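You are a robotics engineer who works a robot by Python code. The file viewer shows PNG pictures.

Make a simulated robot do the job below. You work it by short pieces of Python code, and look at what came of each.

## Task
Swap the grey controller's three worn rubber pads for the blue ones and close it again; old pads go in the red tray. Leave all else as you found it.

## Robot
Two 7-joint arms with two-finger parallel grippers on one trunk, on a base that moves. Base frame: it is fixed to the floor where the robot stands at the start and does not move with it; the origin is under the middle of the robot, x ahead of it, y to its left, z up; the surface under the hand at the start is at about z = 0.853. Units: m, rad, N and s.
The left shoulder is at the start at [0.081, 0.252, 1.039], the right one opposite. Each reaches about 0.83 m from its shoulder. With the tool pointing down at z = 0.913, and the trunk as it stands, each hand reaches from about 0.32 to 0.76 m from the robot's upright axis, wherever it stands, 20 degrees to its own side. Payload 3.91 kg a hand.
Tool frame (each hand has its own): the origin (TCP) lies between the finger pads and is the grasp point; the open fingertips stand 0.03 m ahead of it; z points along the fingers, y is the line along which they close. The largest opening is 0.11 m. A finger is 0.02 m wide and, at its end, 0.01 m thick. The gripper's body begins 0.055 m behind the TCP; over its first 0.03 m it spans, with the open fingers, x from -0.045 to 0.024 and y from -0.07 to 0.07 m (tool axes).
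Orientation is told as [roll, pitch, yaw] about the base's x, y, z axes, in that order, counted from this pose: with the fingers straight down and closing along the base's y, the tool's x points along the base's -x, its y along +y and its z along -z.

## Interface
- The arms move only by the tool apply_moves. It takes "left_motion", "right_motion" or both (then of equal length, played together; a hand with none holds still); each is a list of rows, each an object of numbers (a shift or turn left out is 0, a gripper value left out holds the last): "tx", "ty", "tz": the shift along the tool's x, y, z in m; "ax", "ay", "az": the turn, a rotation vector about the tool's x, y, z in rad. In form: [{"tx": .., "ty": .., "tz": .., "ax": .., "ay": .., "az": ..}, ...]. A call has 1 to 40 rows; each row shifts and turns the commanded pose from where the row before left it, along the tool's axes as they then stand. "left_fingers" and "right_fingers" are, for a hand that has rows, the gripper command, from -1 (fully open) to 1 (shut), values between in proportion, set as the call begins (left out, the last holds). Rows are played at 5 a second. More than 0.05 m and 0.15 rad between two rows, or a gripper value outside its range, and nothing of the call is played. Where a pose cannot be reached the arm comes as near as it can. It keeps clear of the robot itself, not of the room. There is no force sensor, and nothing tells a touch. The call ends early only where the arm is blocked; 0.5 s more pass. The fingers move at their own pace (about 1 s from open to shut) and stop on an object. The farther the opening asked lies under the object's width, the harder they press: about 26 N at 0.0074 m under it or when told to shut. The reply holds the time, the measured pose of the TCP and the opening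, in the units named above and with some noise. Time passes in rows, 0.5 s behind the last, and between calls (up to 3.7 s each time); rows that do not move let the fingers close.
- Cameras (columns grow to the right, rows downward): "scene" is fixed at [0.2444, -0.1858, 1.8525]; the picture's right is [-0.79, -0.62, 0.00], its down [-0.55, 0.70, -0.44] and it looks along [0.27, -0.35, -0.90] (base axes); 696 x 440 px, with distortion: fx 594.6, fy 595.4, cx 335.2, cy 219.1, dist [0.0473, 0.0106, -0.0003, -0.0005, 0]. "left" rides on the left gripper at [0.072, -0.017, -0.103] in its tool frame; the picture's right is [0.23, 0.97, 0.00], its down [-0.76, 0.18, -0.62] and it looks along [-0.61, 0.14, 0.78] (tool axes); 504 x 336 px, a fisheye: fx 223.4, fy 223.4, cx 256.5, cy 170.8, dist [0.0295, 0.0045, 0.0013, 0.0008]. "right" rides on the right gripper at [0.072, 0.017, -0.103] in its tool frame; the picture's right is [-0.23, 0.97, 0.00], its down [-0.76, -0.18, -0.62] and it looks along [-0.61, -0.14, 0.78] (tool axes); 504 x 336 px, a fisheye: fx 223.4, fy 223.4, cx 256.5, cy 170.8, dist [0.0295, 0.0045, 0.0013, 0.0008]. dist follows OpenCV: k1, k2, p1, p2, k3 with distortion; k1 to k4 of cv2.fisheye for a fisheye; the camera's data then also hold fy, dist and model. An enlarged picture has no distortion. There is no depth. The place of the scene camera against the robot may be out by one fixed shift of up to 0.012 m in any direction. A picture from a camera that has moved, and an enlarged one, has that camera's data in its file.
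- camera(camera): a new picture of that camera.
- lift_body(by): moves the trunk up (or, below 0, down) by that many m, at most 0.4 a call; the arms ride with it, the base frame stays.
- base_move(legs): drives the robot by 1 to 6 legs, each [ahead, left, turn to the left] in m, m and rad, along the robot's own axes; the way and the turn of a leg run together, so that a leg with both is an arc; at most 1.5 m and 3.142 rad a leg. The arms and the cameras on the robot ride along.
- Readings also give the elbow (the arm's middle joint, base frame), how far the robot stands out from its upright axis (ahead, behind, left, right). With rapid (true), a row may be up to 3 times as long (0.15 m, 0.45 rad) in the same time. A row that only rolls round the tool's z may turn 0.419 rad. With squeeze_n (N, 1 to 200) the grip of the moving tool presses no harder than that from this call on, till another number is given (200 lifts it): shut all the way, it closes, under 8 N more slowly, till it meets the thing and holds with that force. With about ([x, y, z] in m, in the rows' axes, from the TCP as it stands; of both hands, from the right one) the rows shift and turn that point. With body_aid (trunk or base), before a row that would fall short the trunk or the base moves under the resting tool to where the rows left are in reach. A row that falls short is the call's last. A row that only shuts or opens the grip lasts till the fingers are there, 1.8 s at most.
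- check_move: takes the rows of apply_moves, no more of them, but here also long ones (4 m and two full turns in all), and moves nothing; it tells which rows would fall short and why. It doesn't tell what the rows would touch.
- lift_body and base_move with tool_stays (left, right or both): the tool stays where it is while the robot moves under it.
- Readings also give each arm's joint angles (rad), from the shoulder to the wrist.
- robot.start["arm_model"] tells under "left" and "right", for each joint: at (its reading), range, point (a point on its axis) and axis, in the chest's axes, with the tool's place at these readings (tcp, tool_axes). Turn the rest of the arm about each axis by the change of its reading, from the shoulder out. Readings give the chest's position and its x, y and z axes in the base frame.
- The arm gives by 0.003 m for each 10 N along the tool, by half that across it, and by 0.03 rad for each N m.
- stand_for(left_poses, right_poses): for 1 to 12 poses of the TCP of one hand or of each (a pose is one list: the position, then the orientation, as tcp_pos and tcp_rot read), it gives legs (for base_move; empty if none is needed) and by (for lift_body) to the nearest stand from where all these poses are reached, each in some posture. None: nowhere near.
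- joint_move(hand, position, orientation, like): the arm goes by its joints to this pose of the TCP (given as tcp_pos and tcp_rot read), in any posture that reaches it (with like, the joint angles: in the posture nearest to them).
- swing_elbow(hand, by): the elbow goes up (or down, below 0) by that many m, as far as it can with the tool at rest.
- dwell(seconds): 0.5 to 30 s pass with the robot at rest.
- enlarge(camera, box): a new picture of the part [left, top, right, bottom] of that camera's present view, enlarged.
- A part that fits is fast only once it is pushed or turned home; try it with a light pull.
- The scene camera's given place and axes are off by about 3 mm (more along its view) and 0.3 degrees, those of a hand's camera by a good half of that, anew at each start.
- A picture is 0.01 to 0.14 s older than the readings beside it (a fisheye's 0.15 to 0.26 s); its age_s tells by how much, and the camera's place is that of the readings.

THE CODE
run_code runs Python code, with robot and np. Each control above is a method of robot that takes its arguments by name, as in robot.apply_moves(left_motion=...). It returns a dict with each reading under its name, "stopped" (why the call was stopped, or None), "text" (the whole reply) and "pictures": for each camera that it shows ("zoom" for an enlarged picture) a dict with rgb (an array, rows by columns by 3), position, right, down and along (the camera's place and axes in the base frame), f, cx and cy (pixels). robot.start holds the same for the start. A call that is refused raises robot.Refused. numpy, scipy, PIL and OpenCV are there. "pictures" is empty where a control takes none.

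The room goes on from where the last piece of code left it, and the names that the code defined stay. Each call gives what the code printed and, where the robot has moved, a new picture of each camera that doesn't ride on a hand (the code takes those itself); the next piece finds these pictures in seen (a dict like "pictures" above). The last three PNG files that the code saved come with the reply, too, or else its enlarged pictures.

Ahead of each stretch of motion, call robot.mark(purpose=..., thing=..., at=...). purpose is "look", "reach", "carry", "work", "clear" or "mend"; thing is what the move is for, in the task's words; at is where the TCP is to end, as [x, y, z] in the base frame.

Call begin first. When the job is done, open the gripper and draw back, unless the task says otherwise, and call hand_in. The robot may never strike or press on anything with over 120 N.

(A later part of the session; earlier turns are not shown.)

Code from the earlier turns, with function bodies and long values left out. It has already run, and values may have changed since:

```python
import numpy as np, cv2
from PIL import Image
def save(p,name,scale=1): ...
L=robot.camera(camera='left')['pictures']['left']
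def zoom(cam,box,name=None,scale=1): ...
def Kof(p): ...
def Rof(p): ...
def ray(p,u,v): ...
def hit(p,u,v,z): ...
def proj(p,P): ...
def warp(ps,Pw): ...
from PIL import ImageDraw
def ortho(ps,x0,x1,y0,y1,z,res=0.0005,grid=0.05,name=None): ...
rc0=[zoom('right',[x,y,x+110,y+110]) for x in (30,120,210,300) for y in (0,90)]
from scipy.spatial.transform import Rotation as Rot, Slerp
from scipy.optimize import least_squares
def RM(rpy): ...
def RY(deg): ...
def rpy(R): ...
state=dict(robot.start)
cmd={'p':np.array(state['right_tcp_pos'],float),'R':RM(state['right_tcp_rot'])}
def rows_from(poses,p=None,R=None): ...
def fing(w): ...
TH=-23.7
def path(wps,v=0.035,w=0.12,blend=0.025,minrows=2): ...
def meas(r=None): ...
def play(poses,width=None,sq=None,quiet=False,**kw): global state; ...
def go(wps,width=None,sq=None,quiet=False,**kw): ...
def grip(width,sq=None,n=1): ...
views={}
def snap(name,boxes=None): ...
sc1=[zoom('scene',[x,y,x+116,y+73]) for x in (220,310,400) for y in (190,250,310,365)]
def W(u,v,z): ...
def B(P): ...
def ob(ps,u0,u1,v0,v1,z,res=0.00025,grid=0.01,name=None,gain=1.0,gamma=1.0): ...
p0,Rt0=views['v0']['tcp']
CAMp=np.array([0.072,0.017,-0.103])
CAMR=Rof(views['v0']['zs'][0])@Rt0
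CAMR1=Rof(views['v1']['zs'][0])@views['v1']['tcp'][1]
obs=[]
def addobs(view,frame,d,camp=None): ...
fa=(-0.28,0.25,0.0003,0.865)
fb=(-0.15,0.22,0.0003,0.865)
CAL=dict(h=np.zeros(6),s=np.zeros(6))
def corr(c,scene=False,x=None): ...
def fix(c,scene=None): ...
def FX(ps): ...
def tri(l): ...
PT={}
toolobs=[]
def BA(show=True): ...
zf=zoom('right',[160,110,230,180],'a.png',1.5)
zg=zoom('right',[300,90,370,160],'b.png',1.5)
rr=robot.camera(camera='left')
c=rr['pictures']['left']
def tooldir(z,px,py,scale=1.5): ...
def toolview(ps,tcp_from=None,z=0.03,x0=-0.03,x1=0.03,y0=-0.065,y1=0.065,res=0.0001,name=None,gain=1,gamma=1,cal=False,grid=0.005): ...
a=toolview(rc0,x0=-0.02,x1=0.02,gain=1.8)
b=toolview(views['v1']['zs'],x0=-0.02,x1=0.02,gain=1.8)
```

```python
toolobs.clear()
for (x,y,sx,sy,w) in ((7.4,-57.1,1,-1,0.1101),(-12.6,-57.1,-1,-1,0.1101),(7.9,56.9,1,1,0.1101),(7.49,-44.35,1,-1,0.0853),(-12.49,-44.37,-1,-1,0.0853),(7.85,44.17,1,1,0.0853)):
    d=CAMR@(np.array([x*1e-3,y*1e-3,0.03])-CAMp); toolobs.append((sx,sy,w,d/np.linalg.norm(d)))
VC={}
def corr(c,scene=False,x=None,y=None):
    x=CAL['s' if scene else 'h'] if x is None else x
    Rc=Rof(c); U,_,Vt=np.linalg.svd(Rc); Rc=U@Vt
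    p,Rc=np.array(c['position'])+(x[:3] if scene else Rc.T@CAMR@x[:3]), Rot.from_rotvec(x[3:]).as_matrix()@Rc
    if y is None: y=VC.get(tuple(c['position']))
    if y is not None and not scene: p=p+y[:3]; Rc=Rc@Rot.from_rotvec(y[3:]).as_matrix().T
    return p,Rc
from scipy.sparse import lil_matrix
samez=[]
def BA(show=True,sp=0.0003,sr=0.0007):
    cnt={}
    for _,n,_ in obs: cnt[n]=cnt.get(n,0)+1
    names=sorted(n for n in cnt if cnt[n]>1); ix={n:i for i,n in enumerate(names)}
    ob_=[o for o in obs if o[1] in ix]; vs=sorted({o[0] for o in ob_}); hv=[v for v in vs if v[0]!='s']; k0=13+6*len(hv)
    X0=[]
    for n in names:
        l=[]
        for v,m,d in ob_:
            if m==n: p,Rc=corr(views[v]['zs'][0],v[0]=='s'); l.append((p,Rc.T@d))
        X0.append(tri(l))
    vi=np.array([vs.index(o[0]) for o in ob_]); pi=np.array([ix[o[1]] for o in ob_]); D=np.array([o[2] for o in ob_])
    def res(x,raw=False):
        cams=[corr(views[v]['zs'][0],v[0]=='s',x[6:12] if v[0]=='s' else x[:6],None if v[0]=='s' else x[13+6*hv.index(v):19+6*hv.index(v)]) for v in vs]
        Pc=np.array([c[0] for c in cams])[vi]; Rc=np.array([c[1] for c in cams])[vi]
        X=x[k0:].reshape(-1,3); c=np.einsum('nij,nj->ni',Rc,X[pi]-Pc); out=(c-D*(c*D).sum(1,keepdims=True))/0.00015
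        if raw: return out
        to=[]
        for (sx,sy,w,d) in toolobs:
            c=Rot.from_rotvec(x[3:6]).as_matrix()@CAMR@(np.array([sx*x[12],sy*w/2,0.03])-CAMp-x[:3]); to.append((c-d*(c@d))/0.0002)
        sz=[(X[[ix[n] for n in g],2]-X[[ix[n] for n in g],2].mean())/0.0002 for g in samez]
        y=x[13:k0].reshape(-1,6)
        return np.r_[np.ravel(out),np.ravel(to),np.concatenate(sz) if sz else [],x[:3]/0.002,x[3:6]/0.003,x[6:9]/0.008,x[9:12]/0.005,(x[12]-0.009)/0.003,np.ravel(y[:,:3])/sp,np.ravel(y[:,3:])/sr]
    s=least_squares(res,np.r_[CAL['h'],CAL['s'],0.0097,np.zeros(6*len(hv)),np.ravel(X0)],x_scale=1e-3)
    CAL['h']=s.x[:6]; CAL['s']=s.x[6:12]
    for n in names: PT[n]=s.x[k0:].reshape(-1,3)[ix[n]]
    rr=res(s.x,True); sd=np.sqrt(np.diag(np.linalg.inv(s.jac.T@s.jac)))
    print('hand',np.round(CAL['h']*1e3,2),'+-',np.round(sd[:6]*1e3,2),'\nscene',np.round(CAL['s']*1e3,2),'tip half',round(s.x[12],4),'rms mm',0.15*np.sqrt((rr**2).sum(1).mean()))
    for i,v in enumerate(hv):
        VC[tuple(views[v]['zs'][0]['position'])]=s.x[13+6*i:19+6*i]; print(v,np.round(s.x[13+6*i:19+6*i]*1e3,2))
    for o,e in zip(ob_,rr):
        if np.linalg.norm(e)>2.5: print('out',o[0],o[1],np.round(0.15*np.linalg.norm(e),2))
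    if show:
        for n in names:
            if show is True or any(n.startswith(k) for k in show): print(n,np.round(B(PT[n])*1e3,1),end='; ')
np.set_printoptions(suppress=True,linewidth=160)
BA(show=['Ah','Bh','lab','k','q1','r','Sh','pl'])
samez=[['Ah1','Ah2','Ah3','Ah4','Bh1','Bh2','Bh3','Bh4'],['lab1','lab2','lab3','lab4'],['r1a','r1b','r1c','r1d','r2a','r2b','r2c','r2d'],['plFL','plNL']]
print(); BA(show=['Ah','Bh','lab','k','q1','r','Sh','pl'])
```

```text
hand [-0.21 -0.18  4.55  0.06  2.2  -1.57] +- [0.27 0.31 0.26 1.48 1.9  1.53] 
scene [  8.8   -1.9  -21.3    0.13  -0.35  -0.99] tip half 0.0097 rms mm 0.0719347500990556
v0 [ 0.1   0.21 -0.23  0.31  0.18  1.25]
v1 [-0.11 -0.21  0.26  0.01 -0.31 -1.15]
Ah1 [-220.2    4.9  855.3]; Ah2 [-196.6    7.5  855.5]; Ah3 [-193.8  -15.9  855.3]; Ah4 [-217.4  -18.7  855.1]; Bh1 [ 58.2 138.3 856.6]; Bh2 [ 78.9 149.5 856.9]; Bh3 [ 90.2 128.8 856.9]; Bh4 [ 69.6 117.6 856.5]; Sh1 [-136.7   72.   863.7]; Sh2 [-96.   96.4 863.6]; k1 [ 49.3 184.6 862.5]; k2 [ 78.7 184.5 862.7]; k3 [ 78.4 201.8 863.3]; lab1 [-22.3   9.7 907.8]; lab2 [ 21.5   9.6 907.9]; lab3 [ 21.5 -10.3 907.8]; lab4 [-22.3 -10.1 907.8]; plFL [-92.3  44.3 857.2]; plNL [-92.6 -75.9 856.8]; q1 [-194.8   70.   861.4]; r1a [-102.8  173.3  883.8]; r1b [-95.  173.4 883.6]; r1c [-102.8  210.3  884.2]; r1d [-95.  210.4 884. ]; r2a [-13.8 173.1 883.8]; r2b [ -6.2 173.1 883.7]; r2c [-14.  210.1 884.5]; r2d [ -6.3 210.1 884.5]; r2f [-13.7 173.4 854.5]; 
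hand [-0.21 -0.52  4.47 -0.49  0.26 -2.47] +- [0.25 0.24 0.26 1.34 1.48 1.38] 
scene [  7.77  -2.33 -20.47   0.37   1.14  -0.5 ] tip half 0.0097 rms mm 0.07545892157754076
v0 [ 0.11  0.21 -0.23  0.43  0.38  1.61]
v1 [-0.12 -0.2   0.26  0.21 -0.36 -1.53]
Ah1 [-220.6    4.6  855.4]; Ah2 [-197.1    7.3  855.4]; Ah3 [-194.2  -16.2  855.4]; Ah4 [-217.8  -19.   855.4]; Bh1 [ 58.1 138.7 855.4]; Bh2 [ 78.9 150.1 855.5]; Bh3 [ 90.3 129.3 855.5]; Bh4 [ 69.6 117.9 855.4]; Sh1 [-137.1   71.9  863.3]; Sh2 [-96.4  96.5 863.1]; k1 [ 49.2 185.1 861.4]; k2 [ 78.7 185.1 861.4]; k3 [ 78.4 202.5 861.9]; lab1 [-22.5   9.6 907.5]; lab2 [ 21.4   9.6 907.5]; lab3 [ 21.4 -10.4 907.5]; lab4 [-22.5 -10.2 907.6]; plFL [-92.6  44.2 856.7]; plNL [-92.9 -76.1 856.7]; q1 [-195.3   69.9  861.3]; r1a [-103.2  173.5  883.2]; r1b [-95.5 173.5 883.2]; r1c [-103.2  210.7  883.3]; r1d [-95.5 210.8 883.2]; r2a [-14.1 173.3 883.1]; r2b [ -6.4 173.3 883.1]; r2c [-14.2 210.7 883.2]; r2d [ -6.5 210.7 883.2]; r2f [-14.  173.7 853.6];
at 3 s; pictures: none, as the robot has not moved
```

```python
def hand(c=None):
    c=c or robot.camera(camera='right')['pictures']['right']
    Rt=Rof(c).T@CAMR; U,_,Vt=np.linalg.svd(Rt); Rt=U@Vt
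    return c['position']-Rt@CAMp,Rt
def where(c=None):
    p,Rt=hand(c); e=np.degrees(rpy(Rt))
    tilt=np.degrees(Rot.from_matrix(cmd['R'].T@Rt).as_rotvec())
    print('cam-tcp bench',np.round(B(p)*1e3,1),'tip',np.round(B(p+Rt[:,2]*0.03)*1e3,1),'yaw',round(e[2]-TH,2),'| cmd',np.round(B(cmd['p'])*1e3,1),'| read',np.round(B(meas()[0])*1e3,1),'| rot err tool deg',np.round(tilt,2))
    return p,Rt
def Wm(u,v,z): return W(u*1e-3,v*1e-3,z*1e-3)
where()
Y90=RY(TH+90)
robot.mark(purpose='reach',thing="grey controller's back shell",at=list(Wm(-0.5,-0.3,927.5)))
go([(Wm(-0.5,-1.0,928),Y90)],width=0.078,v=0.02)
v=snap('v2'); where(v['full']); save(v['full'],'a.png',2)
toolview(v['zs'],z=0.02,x0=-0.05,x1=0.06,y0=-0.06,y1=0.06,name='b.png',cal=True,gain=1.5);
```

```text
cam-tcp bench [  1.8   2.5 983.4] tip [  1.8   2.5 953.4] yaw 90.25 | cmd [  2.7   1.2 985. ] | read [  2.6   2.9 983.7] | rot err tool deg [ 0.04 -0.06 -0.25]
t 4.3 n 5 tcp [ 0.3154 -0.476   0.9279] rot deg [-0.06  0.   66.46] err mm [-0.89  1.14 -0.1 ] w 0.078 q [1.408, 1.941, -0.724, 2.239, 1.847, -1.517, -0.759]
cam-tcp bench [ -0.7  -1.1 928.1] tip [ -0.7  -1.1 898.1] yaw 90.17 | cmd [ -0.5  -1.  928. ] | read [ -1.2  -2.3 927.9] | rot err tool deg [-0.01  0.01 -0.17]
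at 4 s; pictures: scene, a.png, b.png
```

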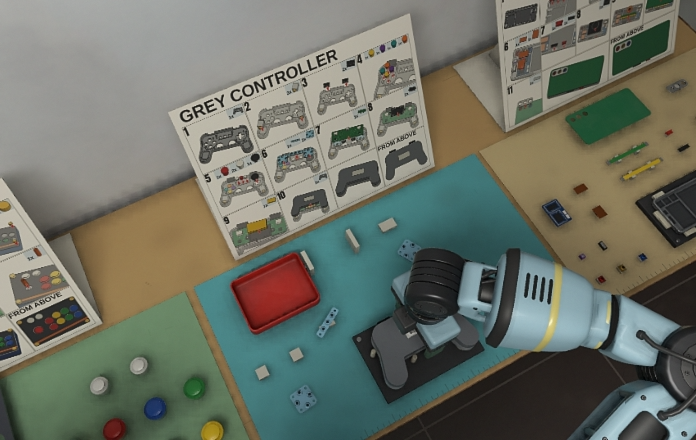

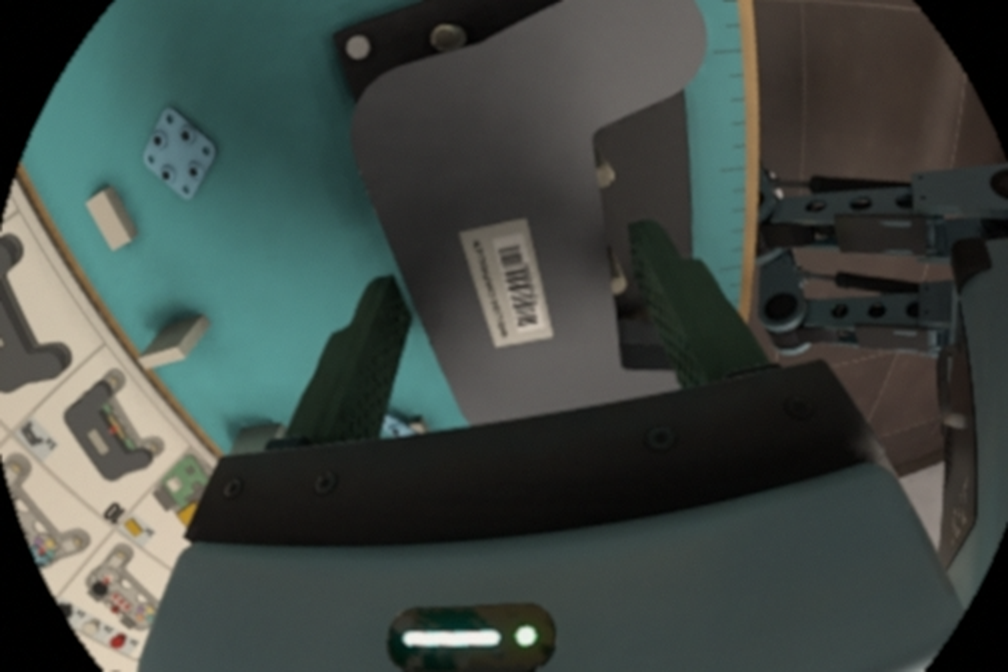

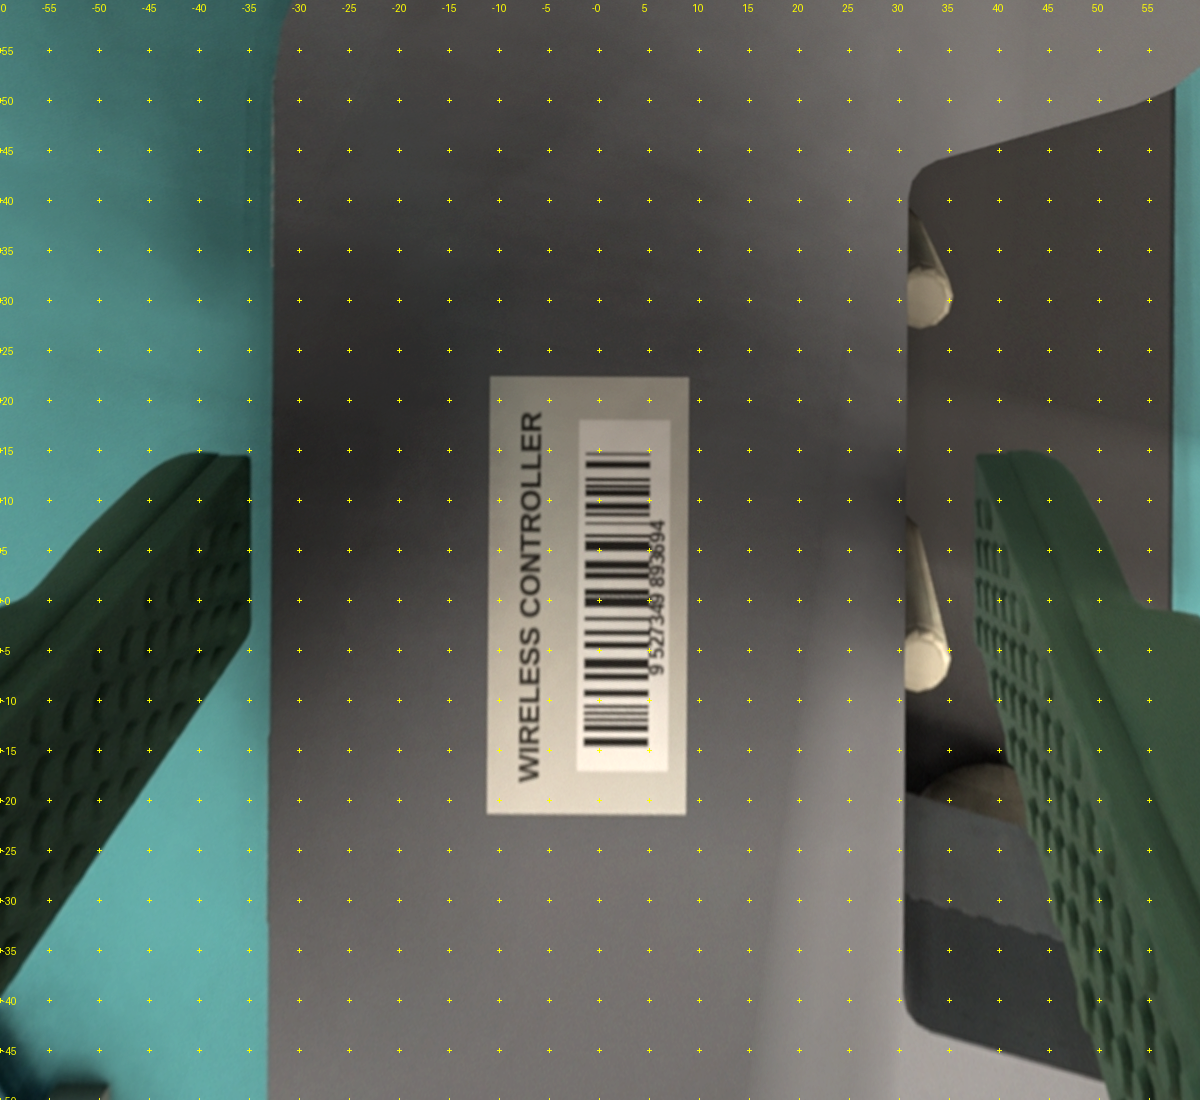

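```python
YS=RY(TH+90-0.35)
play([(Wm(-0.5,0.0,928),YS)]*3,width=0.0)
v=snap('v3'); where(v['full']); GS=dict(cmd=(cmd['p'].copy(),cmd['R'].copy()),hand=hand(v['full']))
toolview(v['zs'],z=0.02,x0=-0.05,x1=0.06,y0=-0.06,y1=0.06,name='a.png',cal=True,gain=1.5,res=0.00015);
robot.mark(purpose='work',thing="pull the back shell off the grey controller",at=list(Wm(-0.5,0,940)))
play([(Wm(-0.5,0.0,928+d),YS) for d in (2,4,6,9,12)])
v=snap('v4'); where(v['full'])
toolview(v['zs'],z=0.02,x0=-0.05,x1=0.06,y0=-0.06,y1=0.06,name='b.png',cal=True,gain=1.5,res=0.00015);
zoom('scene',[360,300,490,400],'c.png',1.5);
```

```text
t 5.3 n 3 tcp [ 0.3173 -0.4764  0.9278] rot deg [-0.06 -0.06 65.95] err mm [ 0.1   1.14 -0.2 ] w 0.0634 q [1.405, 1.937, -0.723, 2.238, 1.845, -1.518, -0.749]
cam-tcp bench [ -0.4   0.6 927.4] tip [ -0.4   0.6 897.4] yaw 89.58 | cmd [ -0.5  -0.  928. ] | read [ -1.6  -0.4 927.8] | rot err tool deg [0.05 0.02 0.07]
t 6.6 n 5 tcp [ 0.3182 -0.4788  0.94  ] rot deg [-0.11 -0.06 65.95] err mm [ 1.   -1.26 -0.  ] w 0.0634 q [1.41, 1.937, -0.688, 2.22, 1.868, -1.553, -0.757]
cam-tcp bench [  0.8   2.  940.3] tip [  0.9   2.1 910.3] yaw 89.71 | cmd [ -0.5  -0.  940. ] | read [  0.3   1.4 940. ] | rot err tool deg [ 0.2   0.05 -0.06]
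at 7 s; pictures: scene, a.png, b.png, c.png
```

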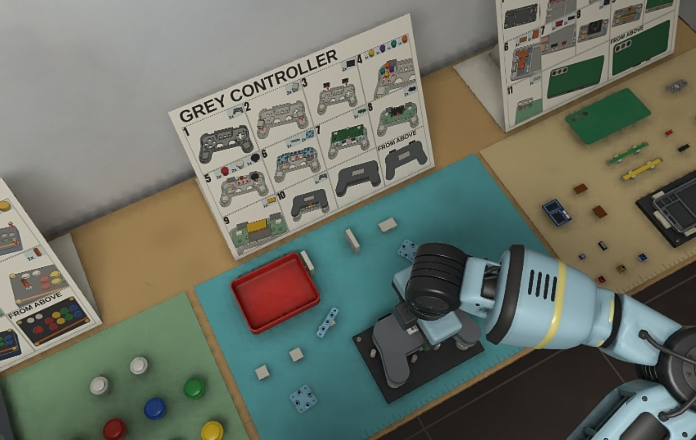

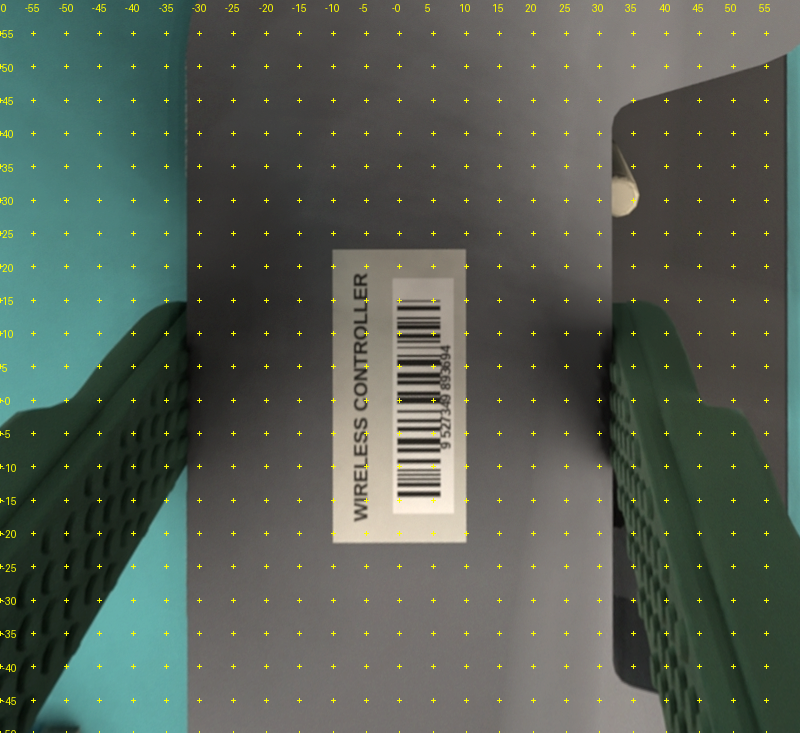

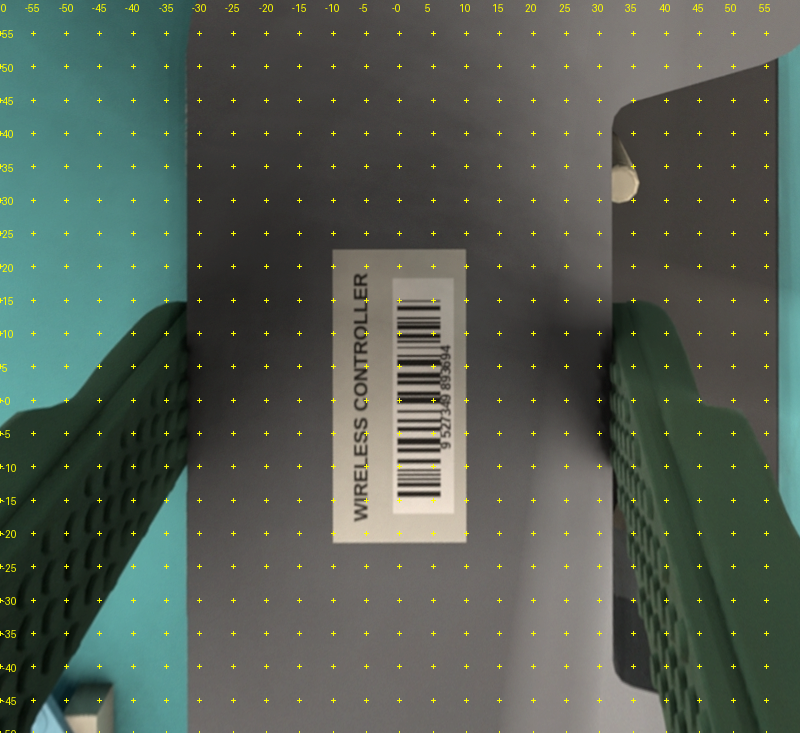

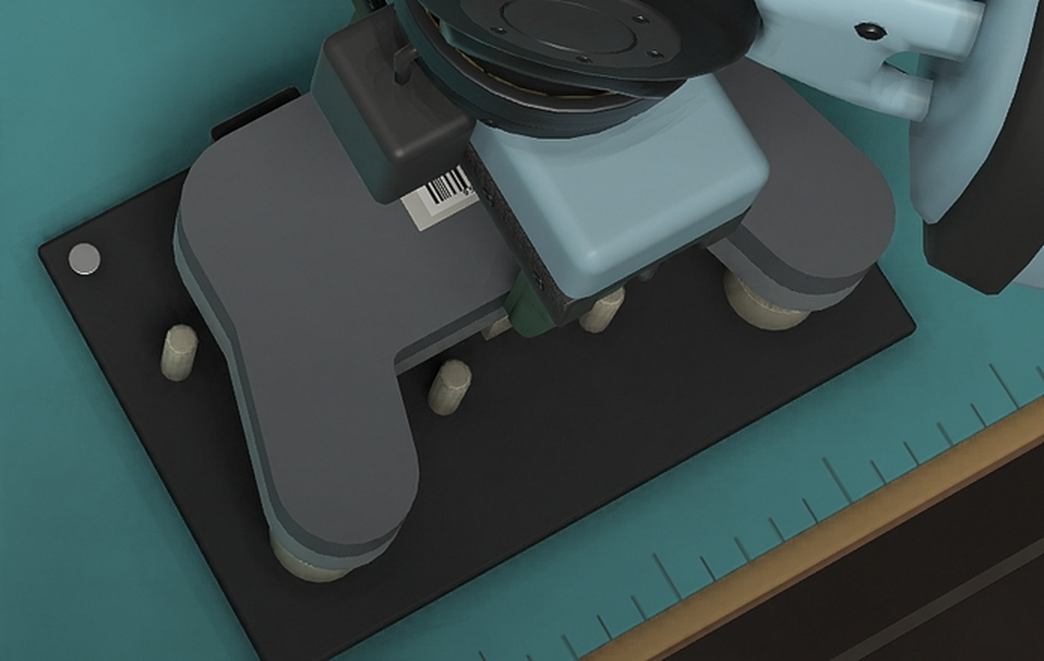

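```python
robot.mark(purpose='mend',thing="set the grey controller back in its jig",at=list(Wm(-0.8,-0.2,927.8)))
YS2=RY(TH+90-0.25)
play([(Wm(-0.8,-0.3,z),YS2) for z in (938.3,936.6)])
where()
```

```text
t 7.2 n 2 tcp [ 0.3183 -0.478   0.9365] rot deg [-0.23  0.11 65.78] err mm [ 1.25 -0.85 -0.1 ] w 0.0634 q [1.407, 1.937, -0.696, 2.225, 1.859, -1.543, -0.754]
cam-tcp bench [ -0.1   1.  935.5] tip [ -0.    1.1 905.5] yaw 89.68 | cmd [ -0.8  -0.3 936.6] | read [ -0.5   1.2 936.5] | rot err tool deg [0.23 0.21 0.07]
at 7 s; pictures: scene
```

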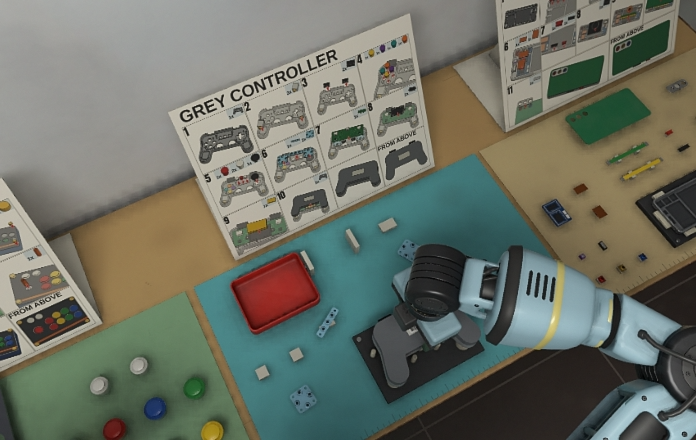

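```python
v=snap('v5',boxes=[(x,y,x+110,y+110) for x in (110,200,290) for y in (0,100)])
ims=[]
for n in ('v2','v3','v5'):
    ims.append(ob(FX(views[n]['zs']),-0.035,0.095,-0.05,0.045,0.884,res=0.0002,gain=1.6))
ims2=[ob(FX(views[n]['zs']),-0.035,0.095,-0.05,0.045,z,res=0.0002,gain=1.6) for n,z in (('v2',0.9075),('v3',0.9075),('v5',0.916))]
save(np.hstack([np.vstack(ims),np.vstack(ims2)]),'a.png')
```

```text
at 7 s; pictures: a.png
```

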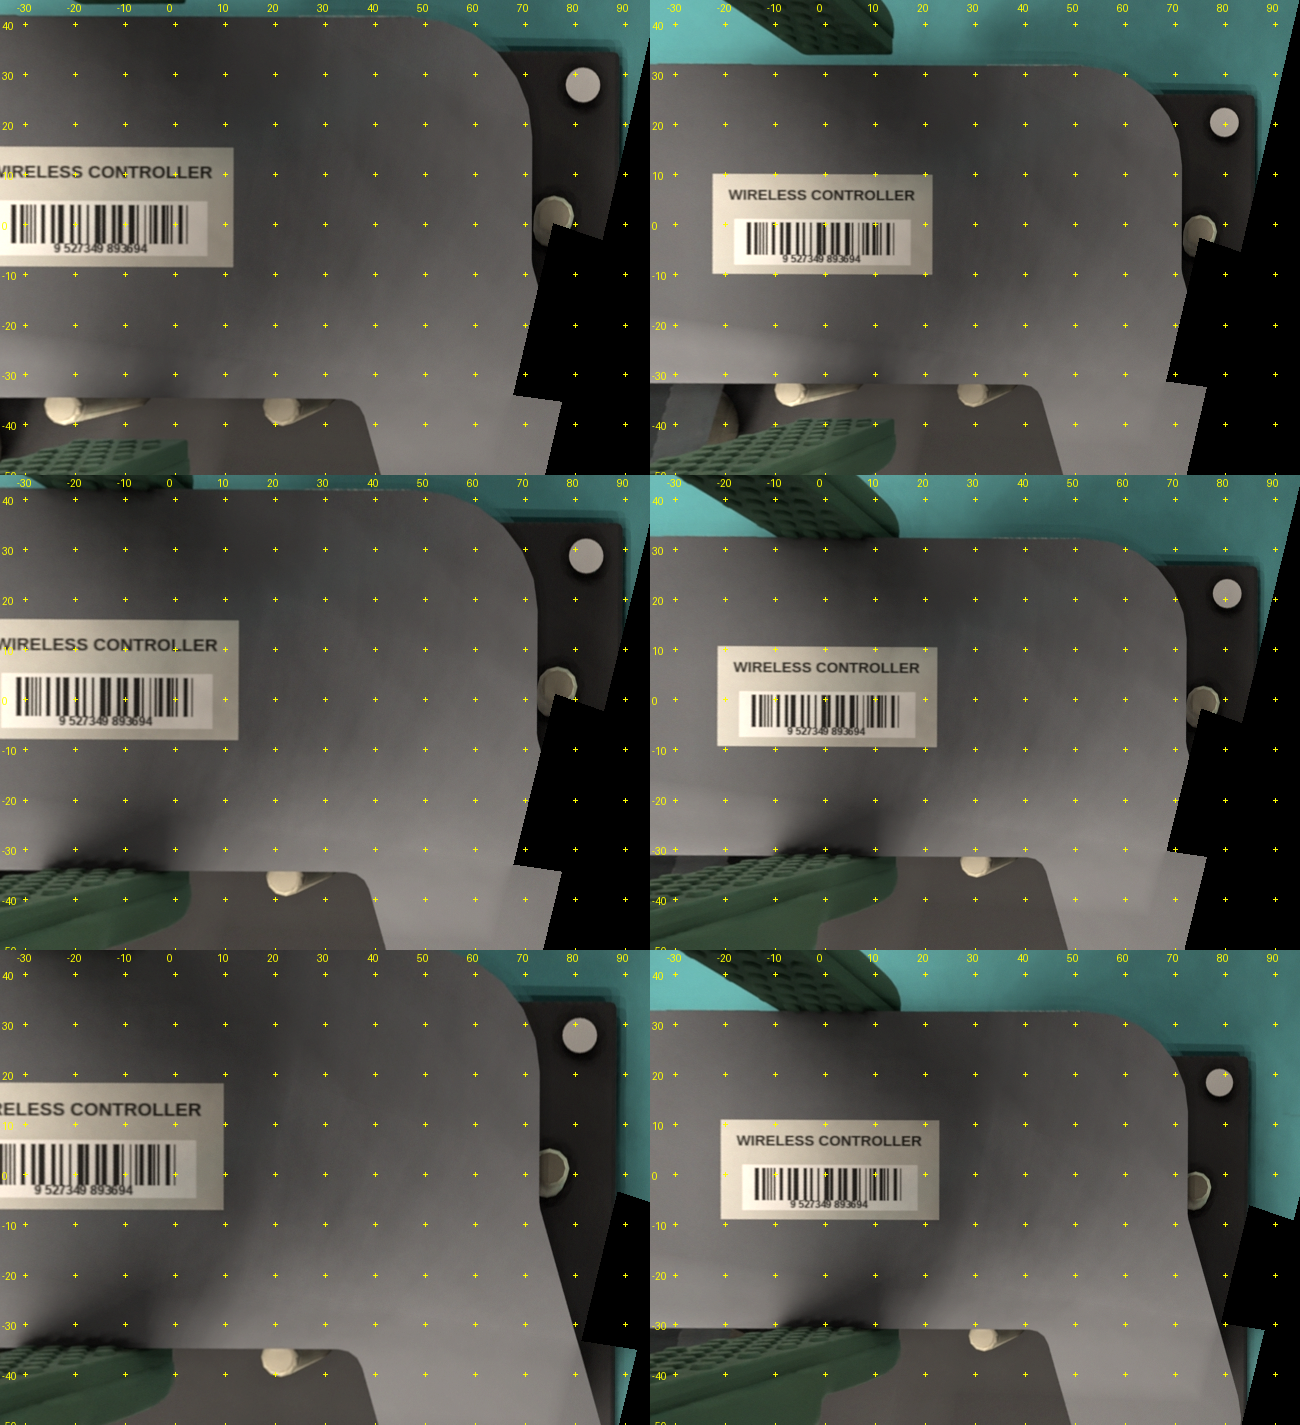

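```python
def chk(name,zl):
    v=snap(name,boxes=[(x,y,x+110,y+110) for x in (110,200,290) for y in (0,100)]); p,Rt=where(v['full'])
    a=ob(FX(v['zs']),-0.035,0.095,-0.05,0.045,0.884,res=0.0002,gain=1.6)
    b=ob(FX(v['zs']),-0.035,0.095,-0.05,0.045,p[2]-0.020,res=0.0002,gain=1.6)
    save(np.hstack([a,b]),'a.png')
play([(Wm(-2.0,-1.2,936.2),YS2),(Wm(-2.1,-1.3,935.6),YS2)])
chk('v6',0)
```

```text
t 7.8 n 2 tcp [ 0.3167 -0.4763  0.9343] rot deg [-0.11  0.   65.78] err mm [ 0.05 -0.75 -1.3 ] w 0.0634 q [1.405, 1.937, -0.698, 2.232, 1.859, -1.538, -0.749]
cam-tcp bench [ -0.9   0.1 934.6] tip [ -0.9   0.1 904.6] yaw 89.59 | cmd [ -2.1  -1.3 935.6] | read [ -1.4  -1.  934.3] | rot err tool deg [-0.01  0.    0.16]
at 8 s; pictures: scene, a.png
```

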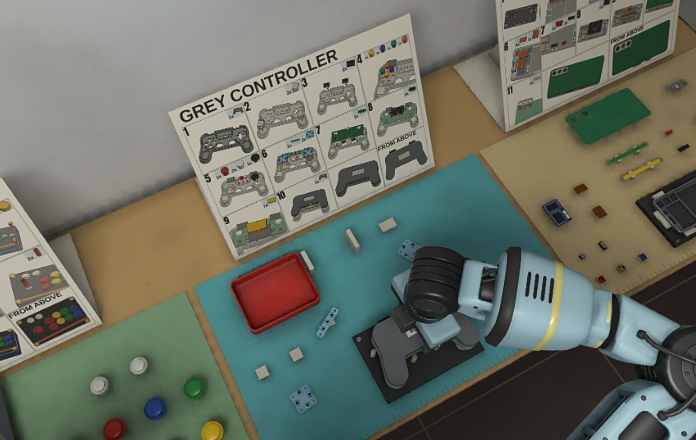

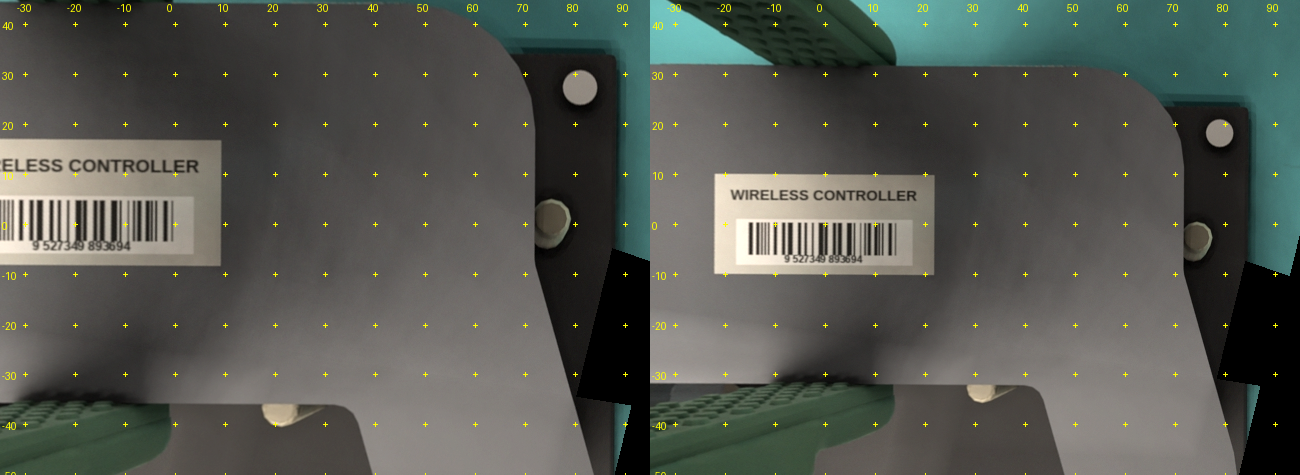

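```python
play([(Wm(-2.2,-1.3,z),YS2) for z in (933.5,931,929,927.8)])
chk('v7',0)
```

```text
t 8.7 n 4 tcp [ 0.3178 -0.4756  0.9276] rot deg [-0.11 -0.11 65.89] err mm [ 1.11 -0.14 -0.2 ] w 0.0634 q [1.398, 1.934, -0.716, 2.234, 1.845, -1.518, -0.747]
cam-tcp bench [ -2.1   0.7 928.3] tip [ -2.1   0.8 898.3] yaw 89.68 | cmd [ -2.2  -1.3 927.8] | read [ -2.5  -0.2 927.6] | rot err tool deg [0.11 0.02 0.07]
at 9 s; pictures: scene, a.png
```

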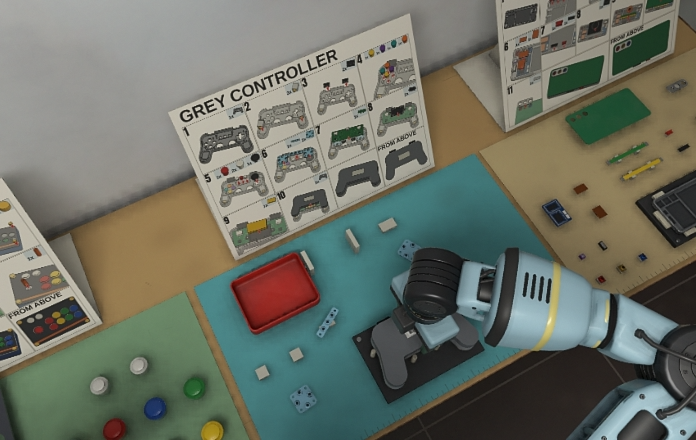

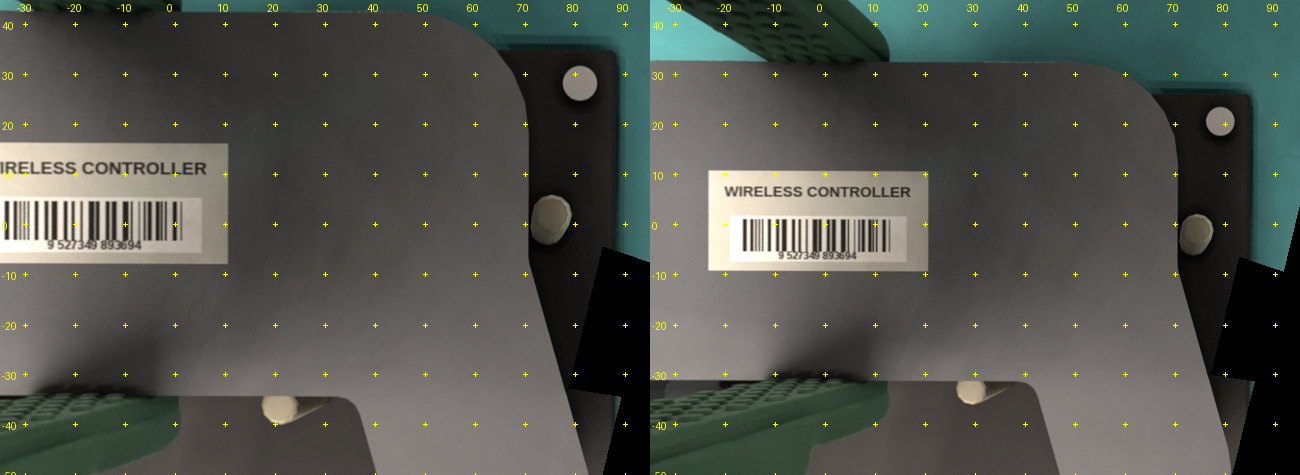

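```python
AM=robot.start['arm_model']
def fk(side,q):
    m=AM[side]; Rr=np.eye(3); t=np.zeros(3); pts=[]
    for i in range(7):
        ax=np.array(m['axis'][i]); ax=ax/np.linalg.norm(ax); pt=np.array(m['point'][i])
        pts.append(Rr@pt+t)
        Ri=Rot.from_rotvec(ax*(q[i]-m['at'][i])).as_matrix()
        t=Rr@(pt-Ri@pt)+t; Rr=Rr@Ri
    return Rr@np.array(m['tcp'])+t, Rr@np.array(m['tool_axes']).T, np.array(pts)
CH_R=np.array(state['chest axes']).T; CH_p=np.array(state['chest position'])
def chest(bx,by,h,dz=0):
    Rz=Rot.from_euler('z',h).as_matrix(); return np.array([bx,by,dz])+Rz@CH_p, Rz@CH_R
def ik(side,p,Rt,base,q0=None,wreg=0.003):
    cp,cR=chest(*base); pl=cR.T@(p-cp); Rl=cR.T@Rt; rg=np.array(AM[side]['range'])
    q0=np.array(state[side+'_joint angles']) if q0 is None else np.array(q0)
    def f(q):
        a,b,_=fk(side,q); return np.r_[(a-pl)*10,Rot.from_matrix(b.T@Rl).as_rotvec(),wreg*(q-q0)]
    s=least_squares(f,np.clip(q0,rg[:,0]+.06,rg[:,1]-.06),bounds=(rg[:,0]+.05,rg[:,1]-.05))
    q=s.x; pts=fk(side,q)[2]@cR.T+cp
    return q,np.linalg.norm(s.fun[:6]),np.minimum(q-rg[:,0],rg[:,1]-q).min(),pts
def dirW(u,v,z): return W(u,v,z)-W(0,0,0.)
def leftpose(alpha,hd=15.3):
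    a=dirW(np.sin(np.radians(hd)),np.cos(np.radians(hd)),0.); al=np.radians(alpha)
    z=np.cos(al)*a+np.array([0,0,-np.sin(al)]); x=np.sin(al)*a+np.array([0,0,np.cos(al)])
    return np.stack([x,np.cross(z,x),z],1),a
RL,aL=leftpose(18); pL=Wm(-66.6,-49.5,877)+aL*0.014-RL[:,2]*0.03
print(pL,np.degrees(rpy(RL)))
rt={'ctrl90':(Wm(0,0,915),Y90),'ctrl0':(Wm(-45,0,915),RY(TH)),'tray':(Wm(-165,165,915),RY(TH+45)),'A':(Wm(-208,-6,884),RY(TH+6)),'A96':(Wm(-208,-6,884),RY(TH+96)),'park':(Wm(200,20,890),Y90),'rest':(Wm(-55,192,915),Y90),'k':(Wm(64,194,895),Y90)}
for (bu,bv,h) in ((-310,-482,0),(-310,-482,-23.7),(-310,-482,-40),(-200,-482,-23.7),(-200,-482,-35),(-120,-482,-23.7),(-120,-520,-23.7),(-200,-520,-30)):
    b=Wm(bu,bv,0); base=(b[0],b[1],np.radians(h))
    q,e,m,pts=ik('left',pL,RL,base); print((bu,bv,h),'L',np.round(q,2),round(e,3),round(m,2),'elbow',np.round(B(pts[3]),2),'wrist',np.round(B(pts[5]),2))
    print('    R',{k:(round(x[1],2),round(x[2],2),round(x[0][3],1)) for k,x in ((k,ik('right',p,Q,base)) for k,(p,Q) in rt.items())})
print(robot.stand_for(left_poses=[list(pL)+list(rpy(RL))],right_poses=[list(p)+list(rpy(Q)) for p,Q in rt.values()])['text'])
```

```text
[ 0.28715118 -0.38797536  0.88627051] [  0.  72. 141.]
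(-310, -482, 0) L [ 1.72 -0.35 -1.57  1.66 -2.81  0.85  1.14] 0.72 0.05 elbow [-0.55 -0.2   0.91] wrist [-0.25 -0.17  0.96]
    R {'ctrl90': (np.float64(0.0), np.float64(0.27), np.float64(2.2)), 'ctrl0': (np.float64(0.0), np.float64(0.23), np.float64(2.3)), 'tray': (np.float64(0.0), np.float64(0.07), np.float64(1.6)), 'A': (np.float64(0.0), np.float64(0.05), np.float64(2.3)), 'A96': (np.float64(0.0), np.float64(0.13), np.float64(2.3)), 'park': (np.float64(0.0), np.float64(0.47), np.float64(1.8)), 'rest': (np.float64(0.0), np.float64(0.1), np.float64(1.5)), 'k': (np.float64(0.0), np.float64(0.19), np.float64(1.4))}
(-310, -482, -23.7) L [ 2.1  -0.35 -1.78  1.72 -2.81  1.62  1.83] 0.152 0.05 elbow [-0.42 -0.1   1.02] wrist [-0.14 -0.22  0.96]
    R {'ctrl90': (np.float64(0.0), np.float64(0.06), np.float64(1.9)), 'ctrl0': (np.float64(0.0), np.float64(0.05), np.float64(2.0)), 'tray': (np.float64(0.0), np.float64(0.16), np.float64(1.1)), 'A': (np.float64(0.0), np.float64(0.08), np.float64(1.9)), 'A96': (np.float64(0.0), np.float64(0.12), np.float64(1.9)), 'park': (np.float64(0.0), np.float64(0.17), np.float64(1.6)), 'rest': (np.float64(0.0), np.float64(0.19), np.float64(0.9)), 'k': (np.float64(0.0), np.float64(0.23), np.float64(0.8))}
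(-310, -482, -40) L [ 2.92 -0.35 -2.38  2.12 -2.72  1.13 -2.95] 0.659 0.05 elbow [-0.33 -0.15  1.23] wrist [-0.21 -0.18  0.96]
    R {'ctrl90': (np.float64(0.0), np.float64(0.1), np.float64(1.6)), 'ctrl0': (np.float64(0.0), np.float64(0.08), np.float64(1.6)), 'tray': (np.float64(0.06), np.float64(0.05), np.float64(0.2)), 'A': (np.float64(0.0), np.float64(0.12), np.float64(1.6)), 'A96': (np.float64(0.0), np.float64(0.17), np.float64(1.6)), 'park': (np.float64(0.0), np.float64(0.18), np.float64(1.2)), 'rest': (np.float64(0.13), np.float64(0.15), np.float64(0.2)), 'k': (np.float64(0.17), np.float64(0.15), np.float64(0.2))}
(-200, -482, -23.7) L [ 2.21 -0.19 -1.91  2.05 -2.81  1.83  2.03] 0.0 0.05 elbow [-0.36 -0.08  1.05] wrist [-0.12 -0.24  0.94]
    R {'ctrl90': (np.float64(0.0), np.float64(0.07), np.float64(1.9)), 'ctrl0': (np.float64(0.0), np.float64(0.06), np.float64(1.9)), 'tray': (np.float64(0.0), np.float64(0.21), np.float64(0.8)), 'A': (np.float64(0.0), np.float64(0.09), np.float64(1.7)), 'A96': (np.float64(0.0), np.float64(0.15), np.float64(1.7)), 'park': (np.float64(0.0), np.float64(0.13), np.float64(1.8)), 'rest': (np.float64(0.0), np.float64(0.21), np.float64(0.9)), 'k': (np.float64(0.0), np.float64(0.22), np.float64(0.9))}
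(-200, -482, -35) L [ 2.29 -0.07 -1.98  2.19 -2.7   1.96  2.21] 0.0 0.05 elbow [-0.32 -0.04  1.07] wrist [-0.12 -0.24  0.94]
    R {'ctrl90': (np.float64(0.0), np.float64(0.1), np.float64(1.7)), 'ctrl0': (np.float64(0.0), np.float64(0.08), np.float64(1.7)), 'tray': (np.float64(0.11), np.float64(0.05), np.float64(0.4)), 'A': (np.float64(0.0), np.float64(0.13), np.float64(1.4)), 'A96': (np.float64(0.0), np.float64(0.19), np.float64(1.4)), 'park': (np.float64(0.0), np.float64(0.14), np.float64(1.6)), 'rest': (np.float64(0.07), np.float64(0.11), np.float64(0.2)), 'k': (np.float64(0.02), np.float64(0.15), np.float64(0.2))}
(-120, -482, -23.7) L [ 2.33 -0.02 -2.02  2.3  -2.81  1.84  2.17] 0.0 0.05 elbow [-0.34 -0.07  1.08] wrist [-0.12 -0.24  0.94]
    R {'ctrl90': (np.float64(0.0), np.float64(0.08), np.float64(1.9)), 'ctrl0': (np.float64(0.0), np.float64(0.07), np.float64(1.8)), 'tray': (np.float64(0.0), np.float64(0.05), np.float64(0.3)), 'A': (np.float64(0.0), np.float64(0.12), np.float64(1.4)), 'A96': (np.float64(0.0), np.float64(0.19), np.float64(1.4)), 'park': (np.float64(0.0), np.float64(0.11), np.float64(1.9)), 'rest': (np.float64(0.0), np.float64(0.25), np.float64(0.6)), 'k': (np.float64(0.0), np.float64(0.23), np.float64(0.9))}
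(-120, -520, -23.7) L [ 2.38  0.02 -2.06  2.22 -2.81  1.69  2.18] 0.0 0.05 elbow [-0.35 -0.11  1.1 ] wrist [-0.12 -0.24  0.94]
    R {'ctrl90': (np.float64(0.0), np.float64(0.09), np.float64(1.7)), 'ctrl0': (np.float64(0.0), np.float64(0.07), np.float64(1.7)), 'tray': (np.float64(0.16), np.float64(0.05), np.float64(0.2)), 'A': (np.float64(0.0), np.float64(0.15), np.float64(1.3)), 'A96': (np.float64(0.0), np.float64(0.21), np.float64(1.3)), 'park': (np.float64(0.0), np.float64(0.12), np.float64(1.7)), 'rest': (np.float64(0.09), np.float64(0.15), np.float64(0.2)), 'k': (np.float64(0.0), np.float64(0.31), np.float64(0.4))}
(-200, -520, -30) L [ 2.23 -0.04 -1.93  2.07 -2.81  1.8   2.04] 0.0 0.05 elbow [-0.36 -0.09  1.05] wrist [-0.12 -0.24  0.94]
    R {'ctrl90': (np.float64(0.0), np.float64(0.1), np.float64(1.7)), 'ctrl0': (np.float64(0.0), np.float64(0.07), np.float64(1.6)), 'tray': (np.float64(0.15), np.float64(0.05), np.float64(0.2)), 'A': (np.float64(0.0), np.float64(0.14), np.float64(1.4)), 'A96': (np.float64(0.0), np.float64(0.2), np.float64(1.4)), 'park': (np.float64(0.0), np.float64(0.14), np.float64(1.5)), 'rest': (np.float64(0.14), np.float64(0.15), np.float64(0.2)), 'k': (np.float64(0.1), np.float64(0.15), np.float64(0.2))}
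legs: [[0.0, -0.15, 0.0]]
by: 0.1
at 9 s; pictures: scene
```

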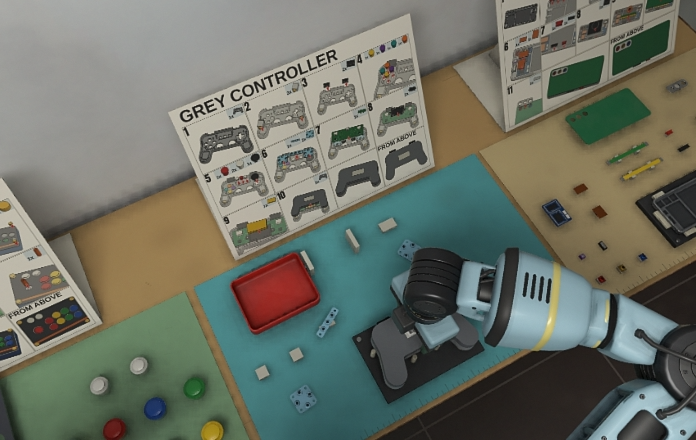

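```python
rng=np.random.default_rng(0)
def ik_all(side,p,Rt,base,n=25):
    rg=np.array(AM[side]['range']); out=[]
    for i in range(n):
        q0=rg[:,0]+(rg[:,1]-rg[:,0])*rng.uniform(0.1,0.9,7)
        q,e,m,pts=ik(side,p,Rt,base,q0,wreg=0.001)
        if e<0.005: out.append((m,q,pts))
    return sorted(out,key=lambda x:-x[0])
for (bu,bv,h) in ((-260,-480,-10),(-200,-482,-23.7),(-170,-490,-12),(-120,-490,-10),(-100,-500,0)):
    b=Wm(bu,bv,0); base=(b[0],b[1],np.radians(h))
    print((bu,bv,h),'shoulders',np.round(B(fk('left',AM['left']['at'])[2][1]@chest(*base)[1].T+chest(*base)[0]),2),np.round(B(fk('right',AM['right']['at'])[2][1]@chest(*base)[1].T+chest(*base)[0]),2))
    for m,q,pts in ik_all('left',pL,RL,base)[:7]: print('   ',round(m,2),np.round(q,2),'elbow',np.round(B(pts[3]),2))
    print('    R',{k:(float(round(x[1],2)),float(round(x[2],2)),float(round(x[0][3],1))) for k,x in ((k,ik('right',p,Q,base)) for k,(p,Q) in rt.items())})
```

```text
(-260, -480, -10) shoulders [-0.52 -0.46  1.04] [-0.03 -0.34  1.04]
    R {'ctrl90': (0.0, 0.3, 2.2), 'ctrl0': (0.0, 0.09, 2.2), 'tray': (0.0, 0.1, 1.4), 'A': (0.0, 0.07, 2.1), 'A96': (0.0, 0.1, 2.1), 'park': (0.0, 0.47, 1.9), 'rest': (0.0, 0.11, 1.3), 'k': (0.0, 0.15, 1.3)}
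(-200, -482, -23.7) shoulders [-0.45 -0.4   1.04] [ 0.05 -0.4   1.04]
    0.2 [ 1.01 -0.2  -1.22  2.05  2.47  1.58  0.76] elbow [-0.36 -0.26  0.75]
    0.2 [ 1.01 -0.2  -1.22  2.05  2.47  1.58  0.76] elbow [-0.36 -0.26  0.75]
    0.16 [ 0.89 -0.25 -1.16  2.05  2.4   1.49  0.66] elbow [-0.34 -0.29  0.74]
    0.15 [ 1.57 -0.09 -1.53  2.05 -0.26 -1.86 -1.84] elbow [-0.39 -0.13  0.86]
    0.12 [ 1.99 -0.12 -1.78  2.05  0.13 -1.89 -1.37] elbow [-0.38 -0.08  0.98]
    0.11 [ 1.82 -0.1  -1.68  2.05 -0.03 -1.9  -1.56] elbow [-0.39 -0.09  0.93]
    0.05 [ 0.67 -0.35 -1.06  2.05 -0.84 -1.31 -2.66] elbow [-0.31 -0.36  0.74]
    R {'ctrl90': (0.0, 0.07, 1.9), 'ctrl0': (0.0, 0.06, 1.9), 'tray': (0.0, 0.21, 0.8), 'A': (0.0, 0.09, 1.7), 'A96': (0.0, 0.15, 1.7), 'park': (0.0, 0.13, 1.8), 'rest': (0.0, 0.21, 0.9), 'k': (0.0, 0.22, 0.9)}
(-170, -490, -12) shoulders [-0.43 -0.46  1.04] [ 0.06 -0.36  1.04]
    0.24 [ 1.42 -0.16 -1.47  1.99 -0.31 -1.64 -2.03] elbow [-0.4  -0.21  0.83]
    0.17 [ 2.15 -0.23 -1.87  1.99  0.23 -1.68 -1.26] elbow [-0.4  -0.13  1.03]
    0.15 [ 2.21 -0.25 -1.9   1.99  0.27 -1.66 -1.2 ] elbow [-0.39 -0.13  1.05]
    0.11 [ 2.32 -0.29 -1.95  1.99  0.35 -1.62 -1.08] elbow [-0.38 -0.14  1.08]
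    0.09 [ 2.38 -0.31 -1.98  2.   -2.76  1.6   2.12] elbow [-0.37 -0.14  1.1 ]
    0.05 [ 0.75 -0.35 -1.13  2.    2.46  1.28  0.47] elbow [-0.31 -0.37  0.74]
    0.05 [ 0.75 -0.35 -1.13  2.    2.46  1.28  0.47] elbow [-0.31 -0.37  0.74]
    R {'ctrl90': (0.0, 0.06, 2.1), 'ctrl0': (0.0, 0.06, 2.1), 'tray': (0.0, 0.15, 1.1), 'A': (0.0, 0.07, 1.8), 'A96': (0.0, 0.13, 1.8), 'park': (0.0, 0.24, 2.0), 'rest': (0.0, 0.15, 1.2), 'k': (0.0, 0.16, 1.2)}
(-120, -490, -10) shoulders [-0.38 -0.47  1.04] [ 0.11 -0.35  1.04]
    0.37 [ 1.52 -0.03 -1.51  2.12 -0.22 -1.64 -1.95] elbow [-0.41 -0.2   0.85]
    0.37 [ 1.53 -0.03 -1.51  2.12 -0.21 -1.64 -1.94] elbow [-0.41 -0.2   0.85]
    0.36 [ 1.56 -0.03 -1.53  2.12 -0.2  -1.65 -1.91] elbow [-0.41 -0.2   0.85]
    0.33 [ 1.77 -0.03 -1.66  2.12 -0.06 -1.68 -1.68] elbow [-0.42 -0.16  0.91]
    0.33 [ 1.96 -0.06 -1.77  2.12  0.06 -1.68 -1.47] elbow [-0.41 -0.15  0.97]
    0.33 [ 1.78 -0.04 -1.66  2.12 -0.06 -1.68 -1.67] elbow [-0.42 -0.16  0.92]
    0.31 [ 1.17 -0.09 -1.29  2.12 -0.41 -1.52 -2.32] elbow [-0.37 -0.28  0.77]
    R {'ctrl90': (0.0, 0.06, 2.1), 'ctrl0': (0.0, 0.06, 2.0), 'tray': (0.0, 0.17, 1.0), 'A': (0.0, 0.08, 1.7), 'A96': (0.0, 0.14, 1.7), 'park': (0.0, 0.22, 2.0), 'rest': (0.0, 0.16, 1.1), 'k': (0.0, 0.16, 1.3)}
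(-100, -500, 0) shoulders [-0.36 -0.53  1.04] [ 0.1  -0.32  1.04]
    0.3 [ 1.62 -0.1  -1.56  2.02 -0.11 -1.48 -1.9 ] elbow [-0.42 -0.24  0.87]
    0.27 [ 1.32 -0.13 -1.38  2.02 -0.25 -1.42 -2.21] elbow [-0.39 -0.29  0.8 ]
    0.26 [ 2.01 -0.14 -1.79  2.02  0.09 -1.48 -1.48] elbow [-0.42 -0.2   0.99]
    0.24 [ 1.2  -0.16 -1.31  2.02 -0.3  -1.39 -2.34] elbow [-0.37 -0.32  0.78]
    0.24 [ 1.2  -0.16 -1.31  2.02 -0.3  -1.38 -2.35] elbow [-0.37 -0.32  0.78]
    0.05 [ 0.71 -0.35 -1.07  2.02  2.69  1.18  0.27] elbow [-0.26 -0.42  0.74]
    0.05 [ 0.71 -0.35 -1.07  2.02  2.69  1.18  0.26] elbow [-0.26 -0.42  0.74]
    R {'ctrl90': (0.0, 0.07, 2.2), 'ctrl0': (0.0, 0.07, 2.1), 'tray': (0.0, 0.12, 1.2), 'A': (0.0, 0.06, 1.8), 'A96': (0.0, 0.12, 1.8), 'park': (0.0, 0.38, 2.1), 'rest': (0.0, 0.12, 1.3), 'k': (0.0, 0.13, 1.4)}
at 9 s; pictures: none, as the robot has not moved
```

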